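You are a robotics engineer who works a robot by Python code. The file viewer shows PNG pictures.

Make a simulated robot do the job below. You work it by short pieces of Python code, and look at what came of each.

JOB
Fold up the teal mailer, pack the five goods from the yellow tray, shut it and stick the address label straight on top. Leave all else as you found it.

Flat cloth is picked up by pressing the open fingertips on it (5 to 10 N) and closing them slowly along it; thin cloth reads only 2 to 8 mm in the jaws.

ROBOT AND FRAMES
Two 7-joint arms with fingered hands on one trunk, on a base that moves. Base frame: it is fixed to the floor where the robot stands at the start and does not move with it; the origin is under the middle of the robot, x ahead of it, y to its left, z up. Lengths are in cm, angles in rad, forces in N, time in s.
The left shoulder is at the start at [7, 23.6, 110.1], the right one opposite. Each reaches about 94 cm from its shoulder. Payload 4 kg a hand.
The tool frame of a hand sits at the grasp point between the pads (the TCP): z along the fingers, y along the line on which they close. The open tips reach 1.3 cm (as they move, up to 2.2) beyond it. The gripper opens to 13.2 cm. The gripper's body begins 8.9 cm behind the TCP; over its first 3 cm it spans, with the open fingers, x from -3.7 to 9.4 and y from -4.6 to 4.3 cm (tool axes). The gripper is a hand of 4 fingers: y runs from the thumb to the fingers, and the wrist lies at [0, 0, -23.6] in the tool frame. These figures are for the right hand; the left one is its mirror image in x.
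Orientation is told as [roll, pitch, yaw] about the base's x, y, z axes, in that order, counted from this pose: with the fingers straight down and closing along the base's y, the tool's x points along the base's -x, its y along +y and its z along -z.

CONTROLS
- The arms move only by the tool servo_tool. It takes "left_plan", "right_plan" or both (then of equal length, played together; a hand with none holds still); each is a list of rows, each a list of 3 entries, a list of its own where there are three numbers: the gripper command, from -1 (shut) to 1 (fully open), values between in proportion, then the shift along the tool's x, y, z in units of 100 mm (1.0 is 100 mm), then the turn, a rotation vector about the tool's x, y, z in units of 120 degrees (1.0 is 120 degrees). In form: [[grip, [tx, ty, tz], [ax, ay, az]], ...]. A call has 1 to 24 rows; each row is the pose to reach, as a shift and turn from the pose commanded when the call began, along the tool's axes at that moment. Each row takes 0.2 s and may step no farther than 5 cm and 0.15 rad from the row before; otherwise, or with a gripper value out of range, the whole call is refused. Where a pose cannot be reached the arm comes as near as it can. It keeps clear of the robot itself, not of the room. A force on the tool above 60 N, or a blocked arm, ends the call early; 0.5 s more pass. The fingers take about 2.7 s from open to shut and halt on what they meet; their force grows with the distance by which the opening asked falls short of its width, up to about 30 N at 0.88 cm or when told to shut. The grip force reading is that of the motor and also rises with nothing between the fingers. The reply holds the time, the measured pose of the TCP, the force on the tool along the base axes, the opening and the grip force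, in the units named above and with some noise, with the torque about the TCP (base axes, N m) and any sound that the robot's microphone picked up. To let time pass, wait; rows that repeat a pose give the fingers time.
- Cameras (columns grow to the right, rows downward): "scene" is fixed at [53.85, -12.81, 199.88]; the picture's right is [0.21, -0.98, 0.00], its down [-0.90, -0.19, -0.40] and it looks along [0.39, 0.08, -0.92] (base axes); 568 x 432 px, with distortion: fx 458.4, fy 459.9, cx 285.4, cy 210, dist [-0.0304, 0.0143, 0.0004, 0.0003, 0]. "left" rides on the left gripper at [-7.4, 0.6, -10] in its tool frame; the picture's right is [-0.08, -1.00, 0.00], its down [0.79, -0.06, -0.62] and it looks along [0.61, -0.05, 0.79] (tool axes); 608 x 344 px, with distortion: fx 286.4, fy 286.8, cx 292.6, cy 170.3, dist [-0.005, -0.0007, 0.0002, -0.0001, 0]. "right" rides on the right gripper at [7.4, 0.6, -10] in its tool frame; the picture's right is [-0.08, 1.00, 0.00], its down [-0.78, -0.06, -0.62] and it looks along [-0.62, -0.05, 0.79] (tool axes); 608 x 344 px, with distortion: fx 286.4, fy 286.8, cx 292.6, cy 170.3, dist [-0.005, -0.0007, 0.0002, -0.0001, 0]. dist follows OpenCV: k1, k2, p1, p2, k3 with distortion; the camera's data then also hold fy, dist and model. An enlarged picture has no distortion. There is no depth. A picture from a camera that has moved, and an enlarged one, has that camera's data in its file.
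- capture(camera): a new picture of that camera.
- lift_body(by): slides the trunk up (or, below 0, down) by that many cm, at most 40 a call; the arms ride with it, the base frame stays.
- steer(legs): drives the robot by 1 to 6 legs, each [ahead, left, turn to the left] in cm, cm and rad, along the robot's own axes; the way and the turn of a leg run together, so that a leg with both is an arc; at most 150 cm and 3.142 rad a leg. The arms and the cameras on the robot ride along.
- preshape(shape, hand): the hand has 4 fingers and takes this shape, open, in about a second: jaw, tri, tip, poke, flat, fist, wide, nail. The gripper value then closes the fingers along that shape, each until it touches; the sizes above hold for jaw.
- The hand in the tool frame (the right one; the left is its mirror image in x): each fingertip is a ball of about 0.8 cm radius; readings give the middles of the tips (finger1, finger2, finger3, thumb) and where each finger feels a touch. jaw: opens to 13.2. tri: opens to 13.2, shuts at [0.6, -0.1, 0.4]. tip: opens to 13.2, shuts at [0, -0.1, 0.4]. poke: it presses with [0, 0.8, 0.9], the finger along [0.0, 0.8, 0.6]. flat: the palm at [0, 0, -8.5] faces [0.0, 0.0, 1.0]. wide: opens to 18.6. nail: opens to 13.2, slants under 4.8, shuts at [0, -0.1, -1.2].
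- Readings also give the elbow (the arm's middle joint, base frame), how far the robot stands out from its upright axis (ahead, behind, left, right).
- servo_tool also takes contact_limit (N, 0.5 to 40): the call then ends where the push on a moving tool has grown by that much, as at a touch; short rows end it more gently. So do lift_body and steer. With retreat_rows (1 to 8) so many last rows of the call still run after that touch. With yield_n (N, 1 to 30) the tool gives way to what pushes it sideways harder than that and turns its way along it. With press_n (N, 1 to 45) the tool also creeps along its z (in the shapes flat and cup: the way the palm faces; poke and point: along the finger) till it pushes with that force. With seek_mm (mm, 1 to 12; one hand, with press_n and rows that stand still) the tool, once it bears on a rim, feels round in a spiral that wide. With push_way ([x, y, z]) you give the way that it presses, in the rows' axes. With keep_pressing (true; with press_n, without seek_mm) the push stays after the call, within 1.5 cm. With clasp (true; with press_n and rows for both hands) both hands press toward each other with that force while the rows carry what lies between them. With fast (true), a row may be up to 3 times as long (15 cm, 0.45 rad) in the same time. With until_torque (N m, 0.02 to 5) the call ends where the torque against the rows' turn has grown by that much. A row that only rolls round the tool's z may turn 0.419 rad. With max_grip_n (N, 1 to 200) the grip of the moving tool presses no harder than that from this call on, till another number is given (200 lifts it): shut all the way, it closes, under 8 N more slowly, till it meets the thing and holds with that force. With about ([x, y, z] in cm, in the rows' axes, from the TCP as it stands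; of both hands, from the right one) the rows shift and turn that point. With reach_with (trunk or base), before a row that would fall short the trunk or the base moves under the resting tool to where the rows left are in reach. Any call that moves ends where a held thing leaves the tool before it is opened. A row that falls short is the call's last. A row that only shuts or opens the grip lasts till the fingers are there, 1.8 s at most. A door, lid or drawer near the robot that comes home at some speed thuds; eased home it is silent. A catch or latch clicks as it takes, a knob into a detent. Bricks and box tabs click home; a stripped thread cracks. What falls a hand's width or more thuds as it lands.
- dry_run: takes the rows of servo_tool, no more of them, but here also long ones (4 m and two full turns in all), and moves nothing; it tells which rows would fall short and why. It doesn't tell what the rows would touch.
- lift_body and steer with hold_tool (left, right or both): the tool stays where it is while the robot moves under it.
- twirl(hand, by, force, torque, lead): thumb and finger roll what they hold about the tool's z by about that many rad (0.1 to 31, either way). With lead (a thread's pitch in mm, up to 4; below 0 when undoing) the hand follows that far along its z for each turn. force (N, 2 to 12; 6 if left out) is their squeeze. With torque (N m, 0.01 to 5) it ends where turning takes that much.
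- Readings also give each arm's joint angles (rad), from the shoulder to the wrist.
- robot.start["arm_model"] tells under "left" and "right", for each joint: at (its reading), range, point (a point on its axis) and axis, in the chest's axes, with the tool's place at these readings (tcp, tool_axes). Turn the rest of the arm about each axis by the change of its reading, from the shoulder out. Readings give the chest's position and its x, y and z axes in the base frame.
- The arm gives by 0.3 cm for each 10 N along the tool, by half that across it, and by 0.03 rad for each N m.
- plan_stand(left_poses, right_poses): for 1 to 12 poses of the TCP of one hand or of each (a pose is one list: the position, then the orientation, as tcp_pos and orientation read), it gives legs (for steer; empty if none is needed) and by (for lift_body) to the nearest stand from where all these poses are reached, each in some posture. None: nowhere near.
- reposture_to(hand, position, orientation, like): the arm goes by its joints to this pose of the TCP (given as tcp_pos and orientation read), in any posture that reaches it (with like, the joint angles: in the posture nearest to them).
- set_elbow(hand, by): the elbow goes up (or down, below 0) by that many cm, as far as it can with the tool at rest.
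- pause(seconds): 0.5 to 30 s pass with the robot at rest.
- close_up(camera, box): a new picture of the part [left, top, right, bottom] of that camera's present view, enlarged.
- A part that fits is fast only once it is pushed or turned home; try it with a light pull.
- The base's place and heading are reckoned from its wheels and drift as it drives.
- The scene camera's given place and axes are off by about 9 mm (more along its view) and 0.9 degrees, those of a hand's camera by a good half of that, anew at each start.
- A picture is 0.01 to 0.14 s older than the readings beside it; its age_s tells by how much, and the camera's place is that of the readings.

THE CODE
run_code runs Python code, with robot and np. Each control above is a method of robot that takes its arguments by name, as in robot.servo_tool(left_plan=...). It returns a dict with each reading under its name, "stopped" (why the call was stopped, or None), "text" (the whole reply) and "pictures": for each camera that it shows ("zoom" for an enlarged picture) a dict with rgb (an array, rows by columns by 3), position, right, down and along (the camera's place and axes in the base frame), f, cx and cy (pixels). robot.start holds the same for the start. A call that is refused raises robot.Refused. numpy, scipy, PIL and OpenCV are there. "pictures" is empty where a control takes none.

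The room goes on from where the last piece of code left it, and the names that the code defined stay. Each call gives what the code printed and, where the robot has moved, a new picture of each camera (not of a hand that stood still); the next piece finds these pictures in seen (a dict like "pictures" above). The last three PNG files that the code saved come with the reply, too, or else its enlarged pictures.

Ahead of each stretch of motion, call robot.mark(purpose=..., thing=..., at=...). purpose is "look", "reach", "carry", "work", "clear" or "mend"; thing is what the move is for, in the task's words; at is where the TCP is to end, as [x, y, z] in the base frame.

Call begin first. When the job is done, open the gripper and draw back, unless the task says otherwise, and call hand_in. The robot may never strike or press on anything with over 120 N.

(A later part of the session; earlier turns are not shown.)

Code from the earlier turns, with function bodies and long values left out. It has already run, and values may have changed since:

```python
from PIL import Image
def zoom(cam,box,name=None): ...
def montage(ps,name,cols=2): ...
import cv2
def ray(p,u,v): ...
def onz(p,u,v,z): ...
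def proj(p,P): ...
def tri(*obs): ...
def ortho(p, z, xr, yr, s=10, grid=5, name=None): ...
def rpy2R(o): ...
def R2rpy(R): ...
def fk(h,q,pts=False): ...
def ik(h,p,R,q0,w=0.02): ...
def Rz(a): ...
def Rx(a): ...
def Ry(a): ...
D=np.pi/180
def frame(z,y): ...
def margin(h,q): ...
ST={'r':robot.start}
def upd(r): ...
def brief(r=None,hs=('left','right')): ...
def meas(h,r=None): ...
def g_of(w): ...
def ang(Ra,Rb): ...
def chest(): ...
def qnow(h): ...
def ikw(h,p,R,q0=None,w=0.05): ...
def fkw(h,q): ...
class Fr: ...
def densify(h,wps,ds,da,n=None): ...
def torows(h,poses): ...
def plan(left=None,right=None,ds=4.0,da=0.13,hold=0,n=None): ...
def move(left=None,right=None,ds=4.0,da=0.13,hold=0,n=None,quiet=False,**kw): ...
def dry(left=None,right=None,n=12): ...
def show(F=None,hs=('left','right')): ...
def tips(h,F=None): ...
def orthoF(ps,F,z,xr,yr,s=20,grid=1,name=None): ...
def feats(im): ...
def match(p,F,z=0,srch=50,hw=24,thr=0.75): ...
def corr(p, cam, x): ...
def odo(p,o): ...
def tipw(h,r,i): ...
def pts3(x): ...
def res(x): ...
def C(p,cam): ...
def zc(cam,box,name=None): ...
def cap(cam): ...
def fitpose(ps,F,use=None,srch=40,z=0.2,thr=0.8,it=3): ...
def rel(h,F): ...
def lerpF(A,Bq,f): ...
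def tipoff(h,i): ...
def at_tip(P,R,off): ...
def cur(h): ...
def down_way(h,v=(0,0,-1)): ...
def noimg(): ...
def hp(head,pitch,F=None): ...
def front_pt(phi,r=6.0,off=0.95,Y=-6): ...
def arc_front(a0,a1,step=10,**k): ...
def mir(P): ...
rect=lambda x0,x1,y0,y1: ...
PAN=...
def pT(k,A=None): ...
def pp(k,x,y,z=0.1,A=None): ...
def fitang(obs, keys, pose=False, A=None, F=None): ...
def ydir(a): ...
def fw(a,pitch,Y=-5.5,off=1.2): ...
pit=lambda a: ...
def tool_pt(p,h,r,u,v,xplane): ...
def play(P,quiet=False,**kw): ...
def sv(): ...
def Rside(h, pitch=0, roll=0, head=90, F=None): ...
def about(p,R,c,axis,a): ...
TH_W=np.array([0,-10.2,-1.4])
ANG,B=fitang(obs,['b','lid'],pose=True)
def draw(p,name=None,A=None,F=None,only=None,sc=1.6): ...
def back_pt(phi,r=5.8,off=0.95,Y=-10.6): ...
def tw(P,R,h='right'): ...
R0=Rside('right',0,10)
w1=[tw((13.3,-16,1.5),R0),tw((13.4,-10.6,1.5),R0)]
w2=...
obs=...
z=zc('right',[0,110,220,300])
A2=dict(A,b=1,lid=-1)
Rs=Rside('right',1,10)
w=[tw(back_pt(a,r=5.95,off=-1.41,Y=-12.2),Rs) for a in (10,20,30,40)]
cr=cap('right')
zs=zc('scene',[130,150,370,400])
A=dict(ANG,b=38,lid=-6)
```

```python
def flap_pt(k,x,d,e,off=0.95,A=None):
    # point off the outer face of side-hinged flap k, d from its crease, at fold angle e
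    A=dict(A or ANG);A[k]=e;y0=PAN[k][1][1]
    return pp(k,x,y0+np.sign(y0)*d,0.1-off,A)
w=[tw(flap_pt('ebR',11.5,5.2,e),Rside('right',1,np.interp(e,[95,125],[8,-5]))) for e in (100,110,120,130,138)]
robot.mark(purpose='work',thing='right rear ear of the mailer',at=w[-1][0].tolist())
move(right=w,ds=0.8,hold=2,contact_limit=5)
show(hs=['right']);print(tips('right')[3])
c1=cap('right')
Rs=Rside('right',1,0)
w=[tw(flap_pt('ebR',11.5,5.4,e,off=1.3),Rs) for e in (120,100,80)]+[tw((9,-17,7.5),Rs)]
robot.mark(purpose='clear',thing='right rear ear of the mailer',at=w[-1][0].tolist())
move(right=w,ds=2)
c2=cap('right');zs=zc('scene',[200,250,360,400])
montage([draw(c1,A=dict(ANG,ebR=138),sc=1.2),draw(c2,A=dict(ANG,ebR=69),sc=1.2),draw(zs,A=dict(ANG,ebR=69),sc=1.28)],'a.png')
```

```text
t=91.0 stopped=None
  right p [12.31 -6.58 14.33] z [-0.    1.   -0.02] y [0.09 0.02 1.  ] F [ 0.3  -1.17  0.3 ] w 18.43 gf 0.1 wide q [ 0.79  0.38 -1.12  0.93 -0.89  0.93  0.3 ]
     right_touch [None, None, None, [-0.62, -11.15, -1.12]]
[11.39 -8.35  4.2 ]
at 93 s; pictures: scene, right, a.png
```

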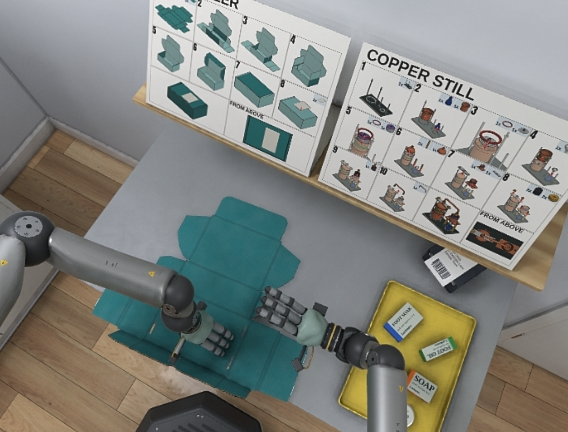

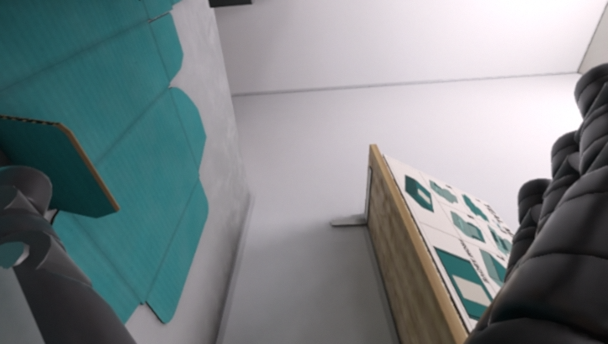

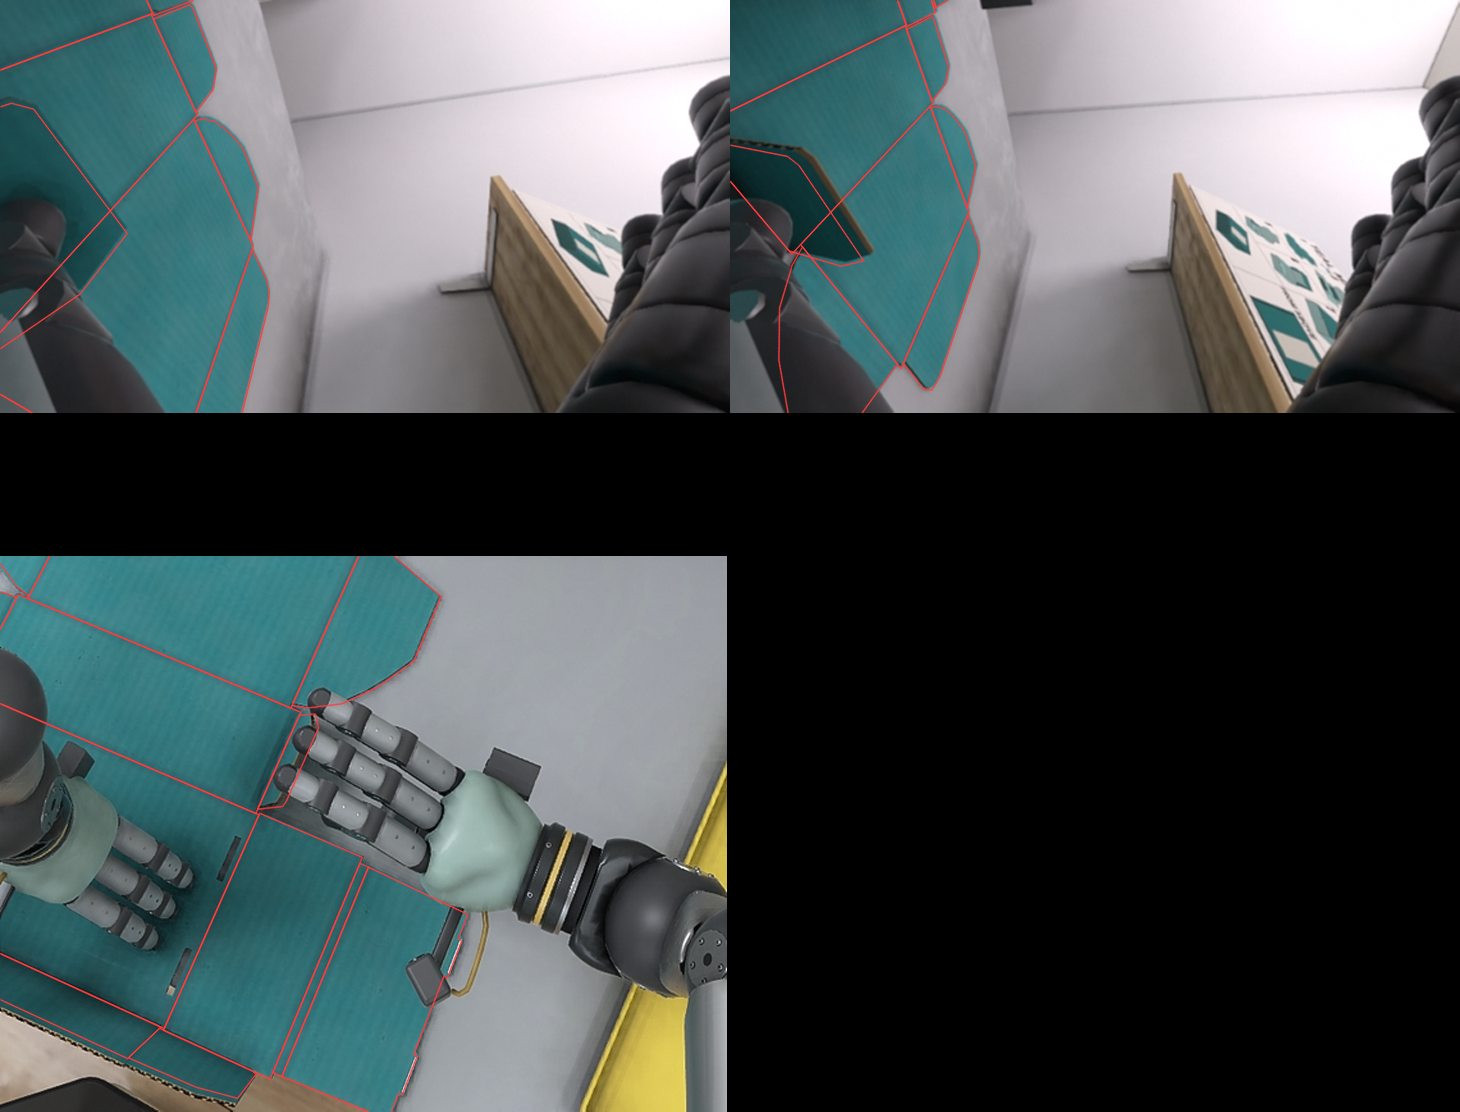

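```python
A,_=fitang([(c2,'ebR',8.35,-18.68,(803-730)/1.2,150/1.2),(c2,'ebR',13.7,-18.68,(873-730)/1.2,253/1.2)],['ebR'],A=dict(ANG,ebR=70));ANG['ebR']=A['ebR']
A,_=fitang([(zs,'efR',-13.7,-18.68,235/1.28,(1104-556)/1.28)],['f']);ANG['f']=A['f']
p0,R0=cur('left');Rl=B.F((0,0,-1),(0,-1,0))
wl=[(p0+[0,0,1.8],R0),(B.p(0,6.5,2.8),Rl),(B.p(0,6.5,1.8),Rl)]
Rf=Rside('right',0,25)
wr=[tw((0,-18,9.5),Rside('right',0,12)),tw((-11,-17.5,9.8),Rf),tw((-12.3,-17,7.5),Rf),tw(flap_pt('efR',-11.6,5.2,0,off=1.8),Rf)]
we=[tw(flap_pt('efR',-11.6,5.2,e),Rf) for e in range(0,141,10)]
dry(right=wr+we,n=24)
robot.mark(purpose='reach',thing='right front ear of the mailer',at=wr[-1][0].tolist())
move(left=wl,right=wr,ds=3)
move(left=[(B.p(0,6.5,1.5),Rl)],n=2,hold=2,press_n=22,keep_pressing=True,quiet=True)
show();print(tips('right')[3])
zs=zc('scene',[130,250,350,422]);draw(zs,'a.png',sc=1.5);
```

```text
{'ebR': np.float64(72.8)} res cm [ 0.61  0.79 -0.19  0.03] 
{'f': np.float64(67.5)} res cm [-0.02 -0.01] 
every row is in reach
right fingertips at the last pose, as now bent (base frame): [[48.6, 10.0, 102.5], [50.5, 9.5, 103.7], [52.7, 9.3, 104.5], [59.1, 7.7, 85.2]]
t=96.7 stopped=None
  left p [-0.13  6.42  1.38] z [-0.   -0.01 -1.  ] y [-0.   -1.    0.01] F [-3.39  4.89 22.7 ] w 13.19 gf 0.0 jaw q [ 1.31  0.62 -1.98  1.85 -1.07 -0.35  1.27]
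     left_touch [[-2.34, 7.4, 1.17], [-0.06, 7.44, 1.08], [2.3, 7.56, 1.04], [-0.03, -7.72, 0.94]]
  right p [-14.93 -15.24  12.2 ] z [-0.  1.  0.] y [-0.43 -0.    0.9 ] F [-0.51  0.01  0.  ] w 18.49 gf 0.0 wide q [ 0.11  0.96 -0.95  1.76 -0.63  0.82 -0.26]
[-10.59 -17.01   2.84]
at 97 s; pictures: scene, right, left, a.png
```

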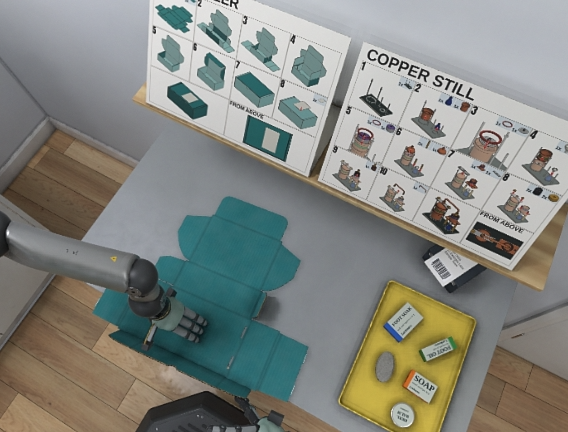

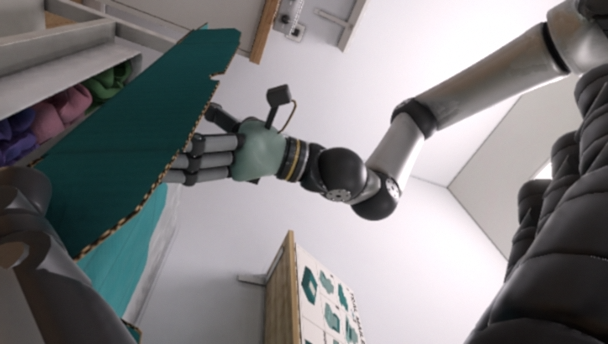

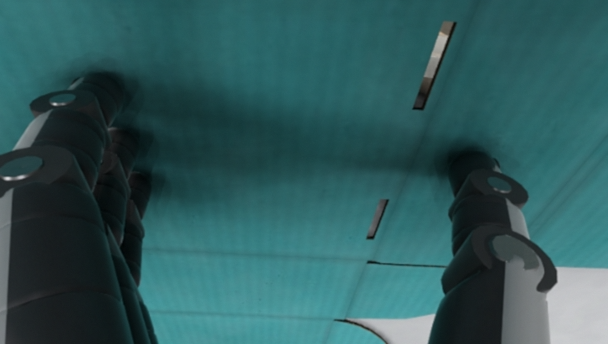

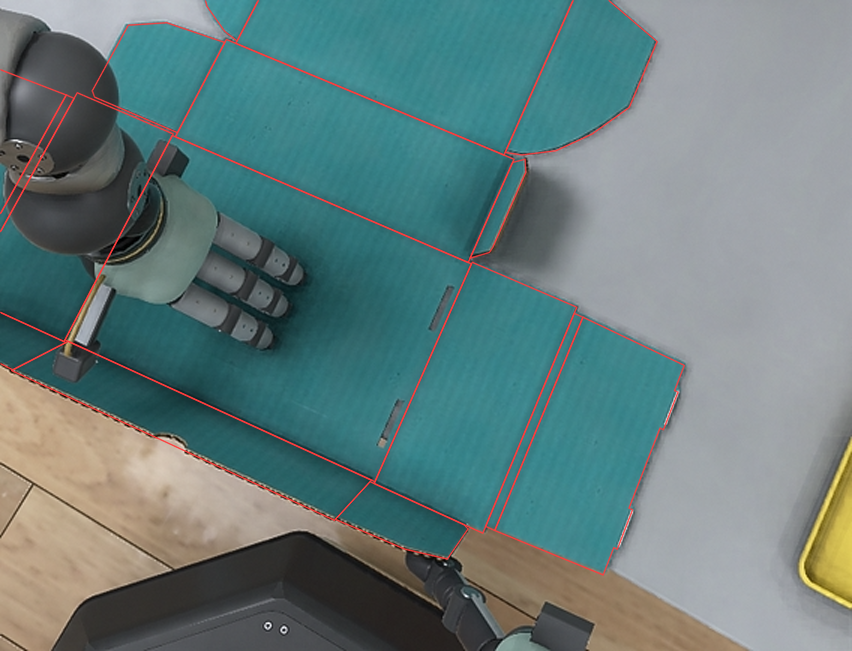

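```python
we=[tw(flap_pt('efR',-11.8,5.0,e),Rf) for e in list(range(0,141,10))+[146]]
robot.mark(purpose='work',thing='right front ear of the mailer',at=we[-1][0].tolist())
move(right=we[:12],ds=1.3)
move(right=we[12:],ds=1.0,hold=2,contact_limit=5)
show(hs=['right']);print(tips('right')[3])
z1=zc('scene',[190,330,310,422])
w=[tw(flap_pt('efR',-11.8,5.2,e,off=1.3),Rf) for e in (120,100,80,60)]+[tw((-7,-18.5,4.5),Rf)]
robot.mark(purpose='clear',thing='right front ear of the mailer',at=w[-1][0].tolist())
move(right=w,ds=2.2)
z2=zc('scene',[190,330,310,422]);c2=cap('right')
montage([draw(z1,A=dict(ANG,efR=142),sc=1.2),draw(z2,A=dict(ANG,efR=70),sc=1.2),draw(c2,A=dict(ANG,efR=70),sc=1.12)],'a.png')
```

```text
t=102.2 stopped=None
  right p [-10.18  -6.46  14.25] z [-0.  1.  0.] y [-0.43 -0.    0.91] F [ 0.35 -0.24  0.5 ] w 18.49 gf 0.1 wide q [ 0.21  0.76 -0.95  1.77 -0.64  0.62 -0.15]
     right_touch [None, None, None, [0.7, -10.25, -1.16]]
[-5.81 -8.    4.99]
at 104 s; pictures: scene, right, a.png
```

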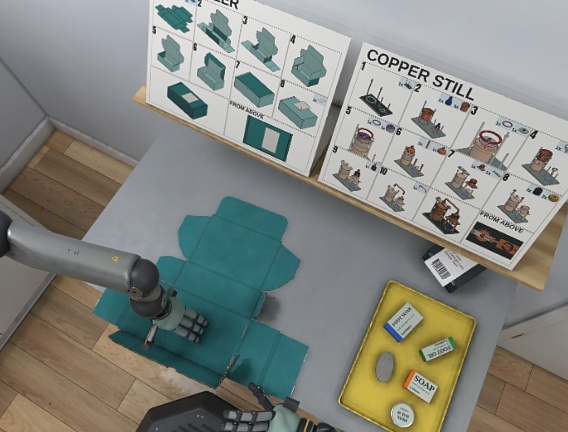

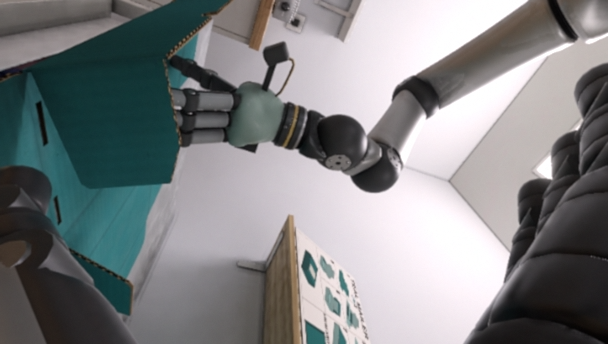

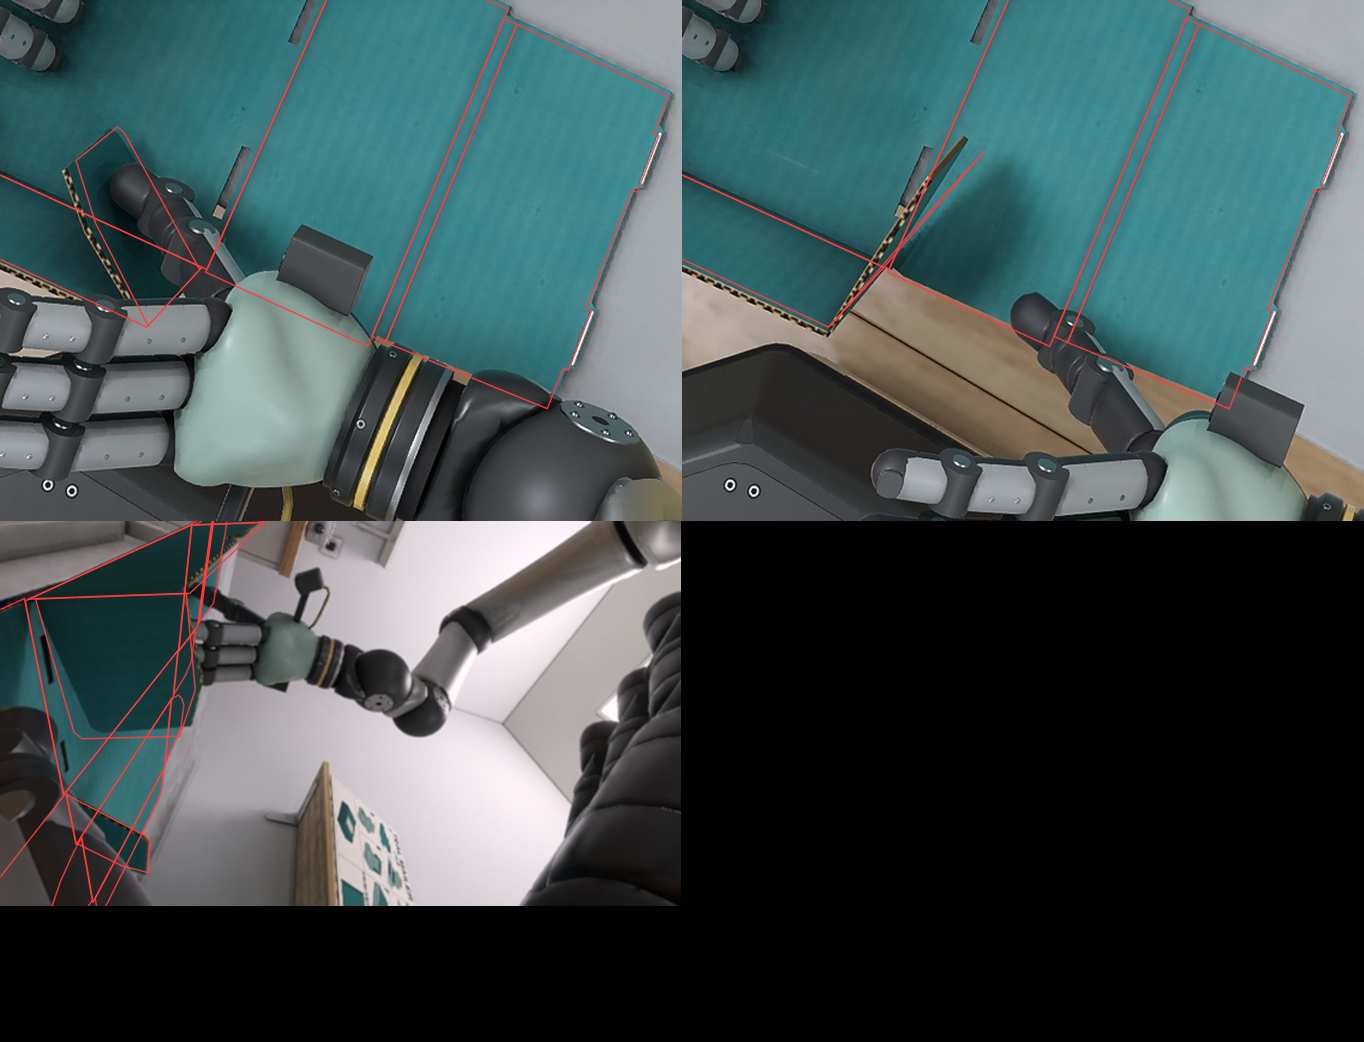

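```python
ANG['efR']=76
Rq=Rside('right',0,42,head=75)
def side_pt(psi,X,r=6.0,off=0.95,s=-1):
    c,sn=np.cos(psi*D),np.sin(psi*D);return np.array([X,s*(11.75+r*c+off*sn),0.1+r*sn-off*c])
w1=[tw((-9.8,-18,3),Rq),tw((-9.8,-17.8,-1.5),Rq),tw((-6.95,-17.6,-1.6),Rq)]
w2=[tw(side_pt(a,np.interp(a,[18,50],[-6.9,-4.5])),Rq) for a in range(0,91,10)]
dry(right=w1+w2,n=24)
robot.mark(purpose='reach',thing='right side wall of the mailer',at=w1[-1][0].tolist())
move(right=w1[:2],ds=2.5);move(right=w1[2:],ds=1,contact_limit=4)
show(hs=['right']);print(tips('right')[3])
z2=zc('scene',[190,330,310,422]);c2=cap('right')
montage([draw(z2,sc=1.2),draw(c2,sc=1.12)],'a.png')
```

```text
every row is in reach
right fingertips at the last pose, as now bent (base frame): [[45.5, 10.2, 99.5], [46.8, 9.3, 101.2], [48.6, 8.7, 102.6], [59.1, 3.1, 86.0]]
t=107.2 stopped=None
  right p [-13.1  -14.41   6.12] z [ 0.26  0.97 -0.  ] y [-0.65  0.17  0.74] F [ 0.56 -0.31  0.2 ] w 18.41 gf 0.1 wide q [-0.05  0.85 -0.93  1.64 -0.35  0.78 -0.55]
     right_touch [None, None, None, [-0.92, -9.0, -3.49]]
[ -6.87 -17.82  -1.54]
at 107 s; pictures: scene, right, a.png
```

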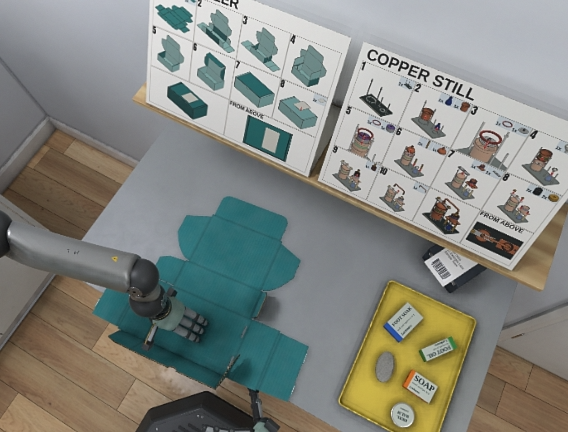

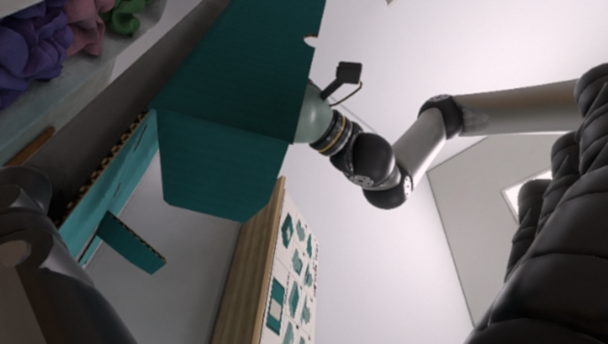

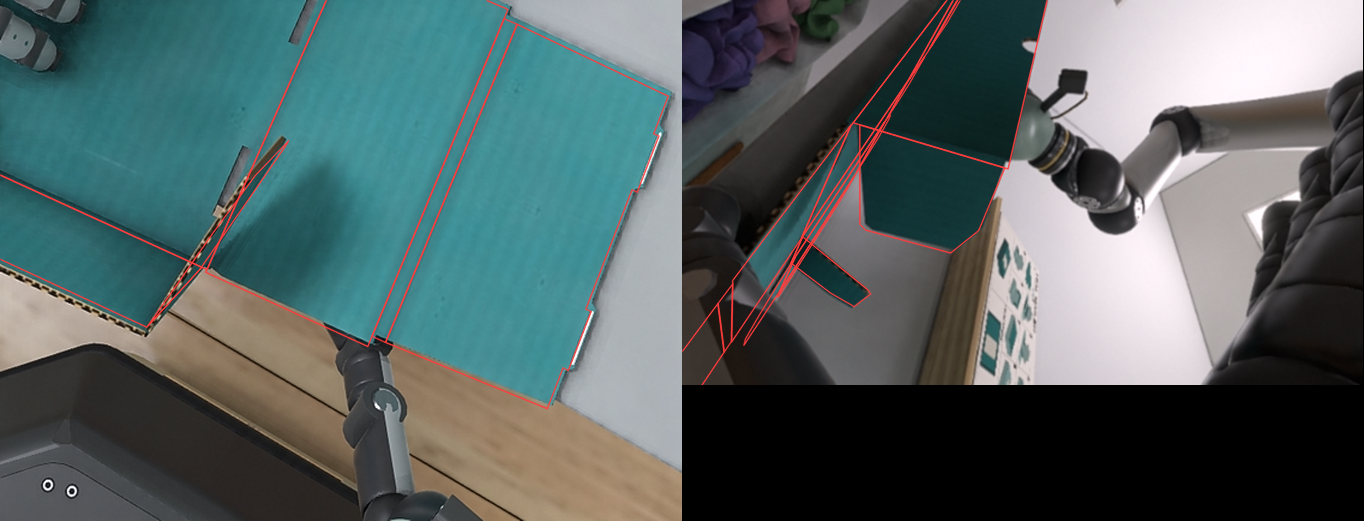

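```python
robot.mark(purpose='work',thing='right side wall of the mailer',at=w2[-1][0].tolist())
move(right=w2,ds=1.0,hold=3,contact_limit=9)
show();print(tips('right')[3])
z2=zc('scene',[170,270,350,410]);c2=cap('right');c3=cap('left')
A=dict(ANG,oR=90,efR=90)
montage([draw(z2,A=A,sc=1.25),draw(c2,A=A,sc=1.12)],'a.png')
```

```text
t=112.7 stopped=None
  left p [0.04 6.35 1.44] z [ 0. -0. -1.] y [ 0. -1.  0.] F [-1.59  3.28 21.2 ] w 13.17 gf 0.0 jaw q [ 1.31  0.62 -1.98  1.85 -1.07 -0.35  1.28]
     left_touch [[-2.3, 7.39, 1.06], [0.04, 7.52, 1.13], [2.31, 7.48, 1.11], [0.0, -7.68, 1.17]]
  right p [-10.7   -9.72  13.43] z [ 0.26  0.96 -0.01] y [-0.65  0.18  0.74] F [ 0.   -2.94 -1.2 ] w 18.5 gf 0.1 wide q [-0.05  0.86 -0.86  1.9  -0.34  0.54 -0.42]
     right_touch [None, None, None, [0.13, -10.05, -0.77]]
[ -4.5  -13.1    5.93]
at 113 s; pictures: scene, right, a.png
```

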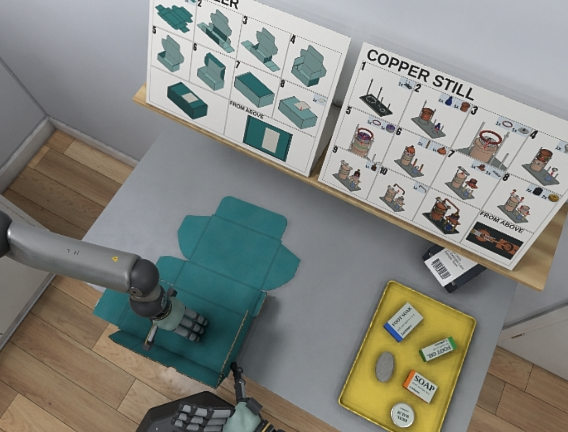

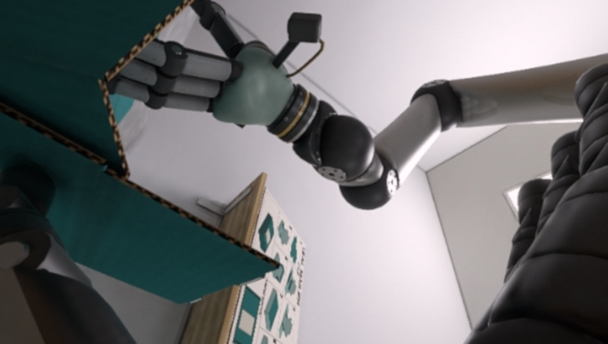

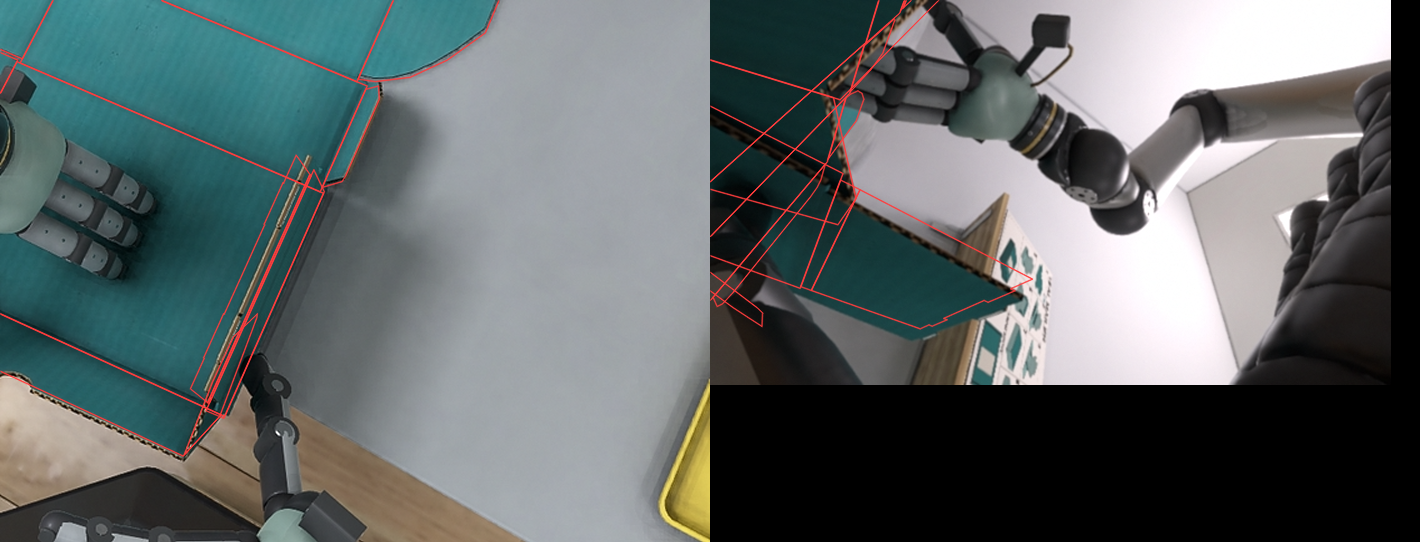

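```python
def gw(w,full=18.6): return float(np.clip(w/full*2-1,-1,1))
PIN=np.array([0,-0.1,0.45])
def Rtop(gam,lam,s=1):
    z=np.array([np.sin(gam*D)*np.cos(lam*D),s*np.sin(lam*D),-np.cos(gam*D)*np.cos(lam*D)])
    x=np.array([-np.cos(gam*D),0,-np.sin(gam*D)])*s
    return B.R@np.c_[x,np.cross(z,x),z]
def ear_pin(phi,gam,Y=-11.45,r=3.7,s=4.4,lam=12):
    c,sn=np.cos(phi*D),np.sin(phi*D);P=np.array([7.68+r*c-s*sn,Y,0.1+r*sn+s*c]);R=Rtop(gam,lam)
    return at_tip(B.p(P),R,PIN),R
w0=[tw(side_pt(a,-5,r=6.2,off=1.2),Rq)+(1,) for a in (75,60,45)]+[tw((-10.5,-18.5,4.5),Rq)+(1,)]
pe,Re=ear_pin(0,-20,Y=-12)
w1=[(B.p(-12,-17,17),Rside('right',20,25,head=80),gw(14)),(B.p(2,-16,18),Rtop(5,40),gw(8)),(pe-Re[:,2]*6,Re,gw(6)),(pe,Re,gw(6))]
gam=lambda a:float(np.interp(a,[0,30,90],[-20,5,10]))
w2=[ear_pin(a,gam(a))+(-1,) for a in range(0,91,10)]
dry(right=w0+w1,n=24);dry(right=w0+w1+w2,n=24)
q=qnow('right')
for p,R,g in plan(right=w0+w1+w2,n=16)['right']:
    q,e,er=ikw('right',p,R,q);print(q,round(e,2),round(er,3),B.inv(fkw('right',q)[2][3]))
```

```text
every row is in reach
right fingertips at the last pose, as now bent (base frame): [[75.6, 10.8, 88.7], [77.9, 10.6, 88.1], [79.9, 10.1, 87.1], [73.0, -8.9, 84.4]]
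every row is in reach
right fingertips at the last pose, as now bent (base frame): [[65.8, 13.1, 87.0], [68.0, 12.9, 87.6], [70.3, 12.4, 87.8], [65.2, -6.9, 83.7]]
[-0.06  0.91 -0.86  1.81 -0.34  0.68 -0.44] 0.0 0.0 [-39.43 -56.47  31.62]
[-0.19  1.02 -0.85  1.91 -0.26  0.7  -0.47] 0.0 0.0 [-42.08 -58.53  34.54]
[-0.16  1.1  -0.79  2.05 -0.31  0.52 -0.26] 0.0 0.0 [-41.03 -60.33  37.08]
[-0.07  1.16 -0.74  2.15 -0.42  0.37 -0.03] 0.0 0.0 [-39.34 -61.53  39.01]
[ 0.09  1.14 -0.72  2.19 -0.6   0.22  0.2 ] 0.0 0.0 [-36.62 -61.4   38.74]
[ 0.33  1.03 -0.74  2.16 -0.84  0.07  0.42] 0.0 0.0 [-31.83 -59.81  36.92]
[ 0.57  0.89 -0.8   2.06 -1.09 -0.04  0.62] 0.0 0.0 [-25.43 -57.18  36.1 ]
[ 0.79  0.72 -0.89  1.88 -1.3  -0.09  0.75] 0.0 0.0 [-18.75 -53.45  36.75]
[ 0.95  0.54 -1.01  1.6  -1.45 -0.1   0.77] 0.0 0.0 [-12.99 -48.48  38.17]
[ 1.17  0.37 -1.28  1.26 -1.47  0.02  0.74] 0.0 0.0 [ -7.55 -42.85  42.6 ]
[ 1.35  0.04 -1.66  0.7  -1.47  0.32  0.59] 0.0 0.0 [ -3.78 -31.71  47.16]
[ 1.36 -0.16 -2.11  0.47 -1.31  0.71  0.62] 0.0 0.0 [ -4.44 -25.09  46.12]
[ 1.33  0.03 -1.86  0.84 -1.24  0.34  0.78] 0.0 0.0 [ -4.13 -31.6   45.74]
[ 1.33  0.23 -1.79  1.27 -1.12  0.04  0.96] 0.0 0.0 [ -4.95 -38.34  46.08]
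[ 1.32  0.34 -1.8   1.55 -1.02 -0.21  1.05] 0.0 0.0 [ -6.14 -42.11  45.89]
[ 1.26  0.41 -1.85  1.75 -0.95 -0.43  1.11] 0.0 0.0 [ -7.59 -44.23  44.07]
at 113 s; pictures: scene
```

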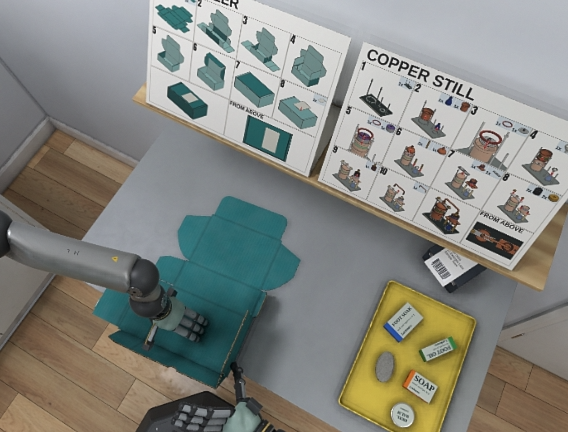

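```python
robot.mark(purpose='clear',thing='right side wall of the mailer',at=w0[-1][0].tolist())
move(right=w0,ds=2.5)
robot.mark(purpose='reach',thing='right rear ear of the mailer',at=pe.tolist())
move(right=w1,ds=3.5)
show();print(tips('right'))
z2=zc('scene',[170,250,370,410]);c2=cap('right')
A=dict(ANG,oR=44)
montage([draw(z2,A=A,sc=1.25),draw(c2,A=A,sc=1.12)],'a.png')
```

```text
t=118.5 stopped=None
  left p [0.08 6.33 1.43] z [-0. -0. -1.] y [ 0. -1.  0.] F [-2.3   1.53 21.3 ] w 13.06 gf 0.1 jaw q [ 1.31  0.61 -1.98  1.84 -1.07 -0.35  1.28]
     left_touch [[-2.29, 7.4, 1.08], [-0.06, 7.65, 1.06], [2.25, 7.41, 1.16], [-0.01, -7.57, 1.11]]
  right p [ 11.51 -11.78   5.08] z [-0.34  0.21 -0.92] y [0.07 0.98 0.2 ] F [0.6  0.61 0.7 ] w 6.0 gf 0.1 wide q [ 1.34 -0.11 -2.07  0.6  -1.24  0.64  0.71]
[[  9.5   -8.01   6.13]
 [ 11.54  -8.     5.35]
 [ 13.74  -7.95   4.53]
 [ 11.08 -15.57   3.92]]
at 118 s; pictures: scene, right, a.png
```

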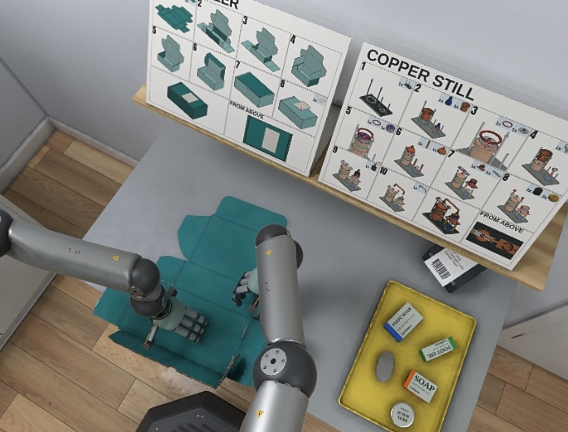

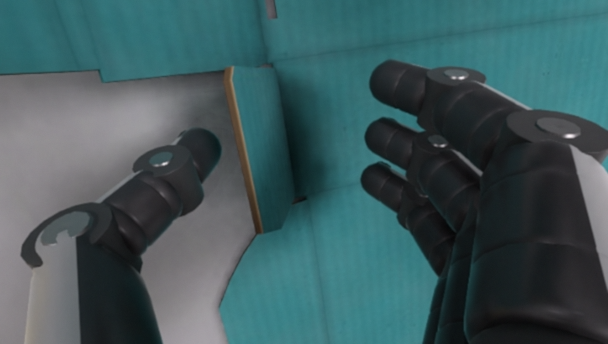

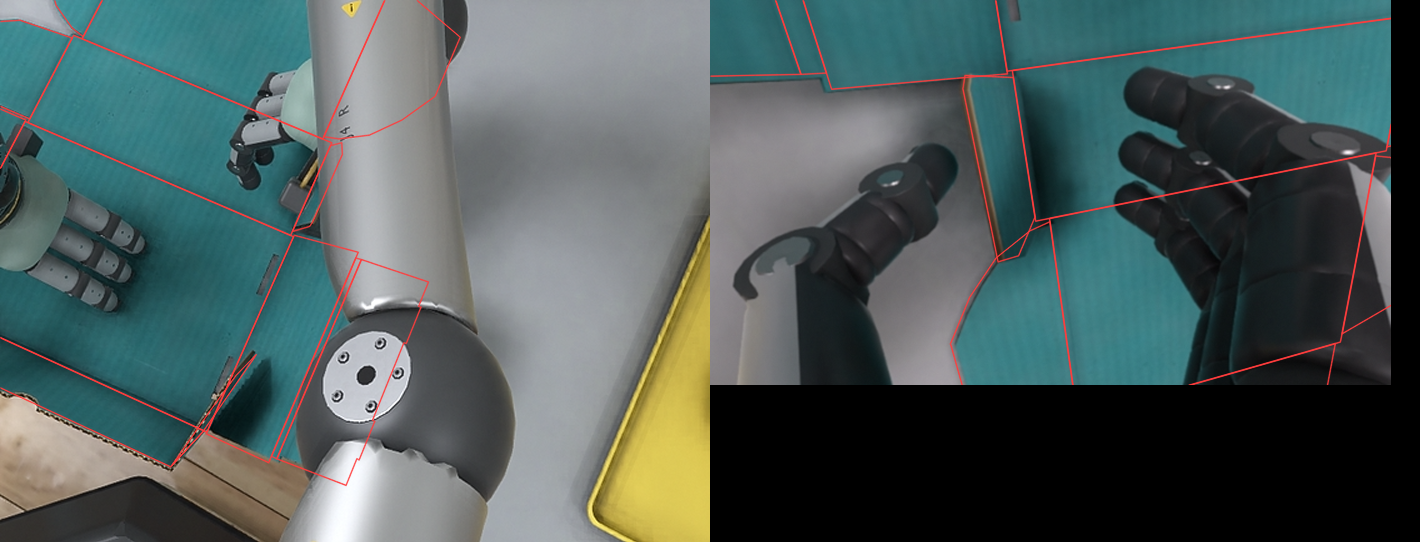

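```python
ANG['oR']=43
p0,R0=cur('left');move(left=[(p0,R0)],n=1,hold=2,press_n=28,keep_pressing=True,quiet=True)
pe,Re=ear_pin(0,-20)
robot.mark(purpose='work',thing='back wall of the mailer',at=w2[-1][0].tolist())
move(right=[(pe,Re,gw(2))],n=2);move(right=[(pe,Re,-1)],n=1,hold=2,max_grip_n=20)
show(hs=['right']);print(tips('right'))
move(right=w2[1:6],ds=0.6,da=0.05,hold=2,contact_limit=16)
show();print(tips('right'))
z2=zc('scene',[130,130,370,410]);c2=cap('right');c3=cap('left')
A=dict(ANG,b=50,ebR=90,lid=-4)
montage([draw(z2,A=A,sc=1.25),draw(c2,A=A,sc=1.12),draw(c3,A=A,sc=1.12)],'a.png')
```

```text
t=121.4 stopped=None
  right p [ 11.53 -11.43   5.01] z [-0.33  0.2  -0.92] y [0.07 0.98 0.19] F [ 1.55 -0.14  2.4 ] w 1.14 gf 19.7 wide q [ 1.34 -0.12 -2.08  0.59 -1.24  0.63  0.72]
     right_touch [[2.28, 0.53, 0.21], [0.08, 0.4, 0.18], [-2.34, 0.37, 0.23], [-0.05, 0.17, 0.04]]
[[  9.36 -10.29   5.69]
 [ 11.5  -10.31   4.79]
 [ 13.64 -10.47   4.06]
 [ 11.52 -12.02   4.97]]
t=124.9 stopped=None
  left p [-0.02  6.28  1.41] z [-0.   -0.01 -1.  ] y [-0.01 -1.    0.01] F [-5.87  2.84 29.1 ] w 13.19 gf 0.0 jaw q [ 1.31  0.61 -1.98  1.85 -1.07 -0.35  1.26]
     left_touch [[-2.31, 7.51, 1.12], [0.02, 7.37, 1.12], [2.27, 7.59, 1.07], [0.0, -7.65, 1.03]]
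  right p [  6.86 -11.55   6.24] z [ 0.12  0.21 -0.97] y [-0.02  0.98  0.21] F [ 7.2  -1.69  0.7 ] w 0.63 gf 20.0 wide q [ 1.32  0.38 -1.82  1.65 -0.99 -0.28  1.09]
     right_touch [[2.32, 0.46, 0.29], [0.02, 0.39, 0.31], [-2.23, 0.27, 0.22], [0.03, 0.07, 0.18]]
[[  4.58 -10.38   5.77]
 [  6.96 -10.31   6.02]
 [  9.14 -10.58   6.32]
 [  6.79 -12.07   6.18]]
at 125 s; pictures: scene, right, a.png
```

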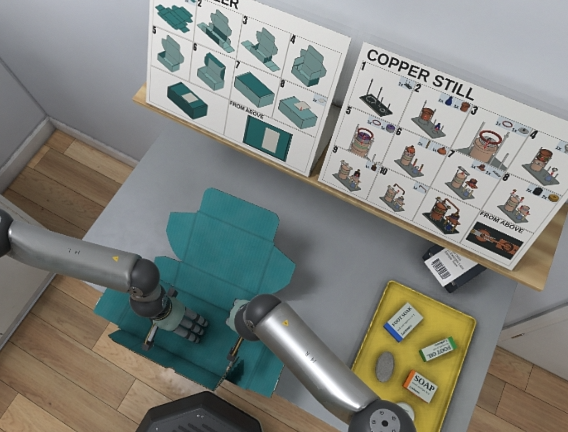

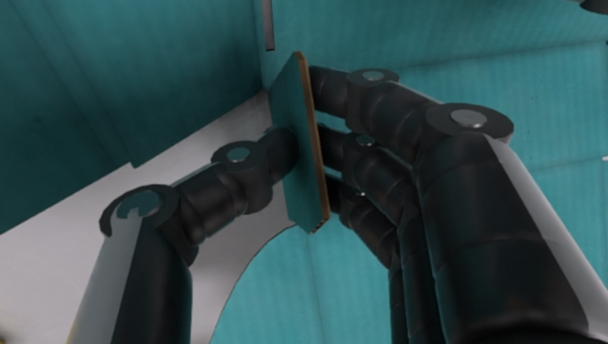

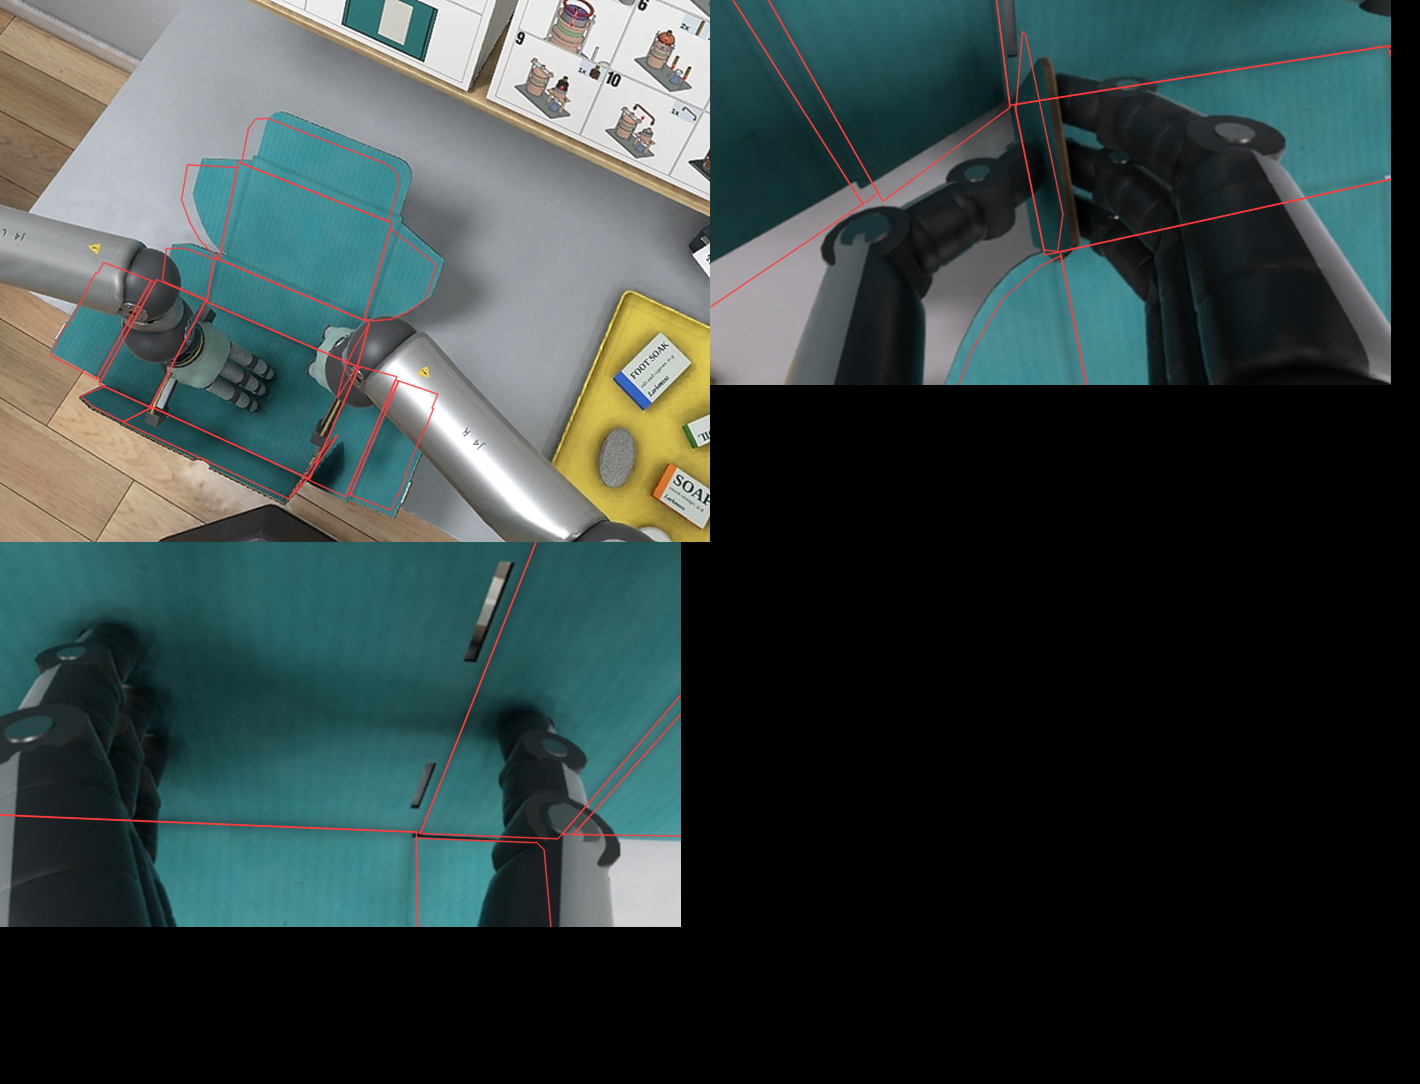

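```python
k=1.25
obs=[(c2,'ebR',8.35,-18.68,302,54),(c2,'ebR',13.7,-18.68,326,213),(z2,'lid',30.6,10.72,254/k,157/k),(z2,'lid',30.6,-10.72,402/k,217/k),(z2,'dR',27.4,-17.6,444/k,259/k),(z2,'dL',27.4,17.6,203/k,159/k)]
A,_=fitang(obs,['b','ebR','lid'],A=dict(ANG,b=42,ebR=92,lid=-4))
def inpanel(k,P,A):
    R,t=pT(k,A);return (np.array(P)-t)@R
print(inpanel('ebR',tips('right'),A))
print(ST['r']['right_torque'])
montage([draw(z2,A=A,sc=1.25),draw(c2,A=A,sc=1.12)],'a.png')
```

```text
{'b': np.float64(43.5), 'ebR': np.float64(93.6), 'lid': np.float64(-8.9)} res cm [-0.2  -0.    0.18 -0.11 -0.35 -0.53 -0.18 -0.71 -0.19 -0.66 -0.49 -0.24] 
[[  9.33 -17.81   0.83]
 [ 11.22 -16.36   0.98]
 [ 13.02 -15.06   0.79]
 [ 11.22 -16.48  -0.79]]
[-0.04, -0.13, -0.11]
at 125 s; pictures: a.png
```

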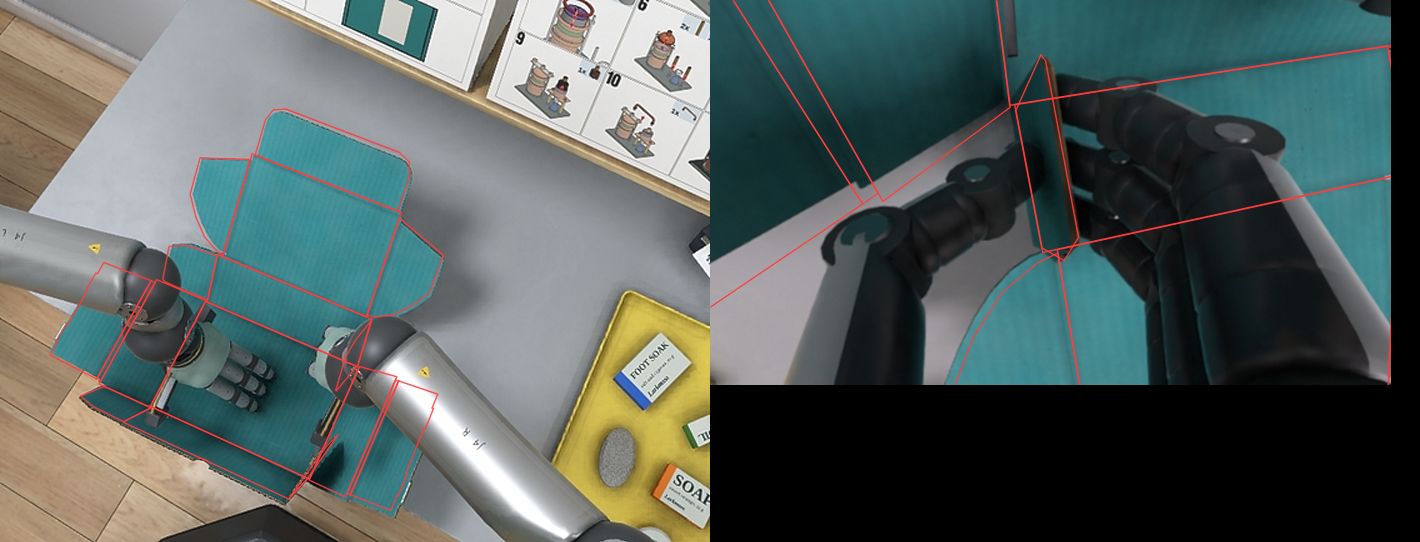

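```python
ANG.update(b=43.5,ebR=93,lid=-8)
gam=lambda a:float(np.interp(a,[43,85],[7,21]))
w=[ear_pin(a,gam(a),r=3.55,s=4.9,Y=-11.5)+(-1,) for a in (53,63,73,84)]
move(right=w,ds=0.6,da=0.05,hold=2,contact_limit=16)
show();print(tips('right'))
z2=zc('scene',[130,150,370,410]);c2=cap('right');c3=cap('left')
A=dict(ANG,b=78,ebR=93,lid=-3)
montage([draw(z2,A=A,sc=1.25),draw(c2,A=A,sc=1.12),draw(c3,A=A,sc=1.12)],'a.png')
```

```text
t=127.5 stopped=None
  left p [-0.02  6.27  1.4 ] z [-0.01 -0.01 -1.  ] y [-0.02 -1.    0.01] F [-3.75  2.29 29.9 ] w 13.09 gf 0.0 jaw q [ 1.31  0.61 -1.98  1.85 -1.07 -0.35  1.26]
     left_touch [[-2.35, 7.53, 1.07], [0.01, 7.46, 1.08], [2.35, 7.53, 1.14], [0.18, -7.76, 1.0]]
  right p [  3.15 -11.6    4.75] z [ 0.36  0.2  -0.91] y [-0.06  0.98  0.19] F [ 7.45 -2.56  3.  ] w 0.62 gf 20.6 wide q [ 1.26  0.45 -1.93  1.9  -0.81 -0.7   1.11]
     right_touch [[2.29, 0.52, 0.39], [-0.04, 0.38, 0.32], [-2.27, 0.23, 0.34], [0.07, 0.07, 0.11]]
[[  1.06 -10.4    3.73]
 [  3.31 -10.36   4.55]
 [  5.37 -10.81   5.39]
 [  3.08 -12.12   4.68]]
at 128 s; pictures: scene, right, a.png
```

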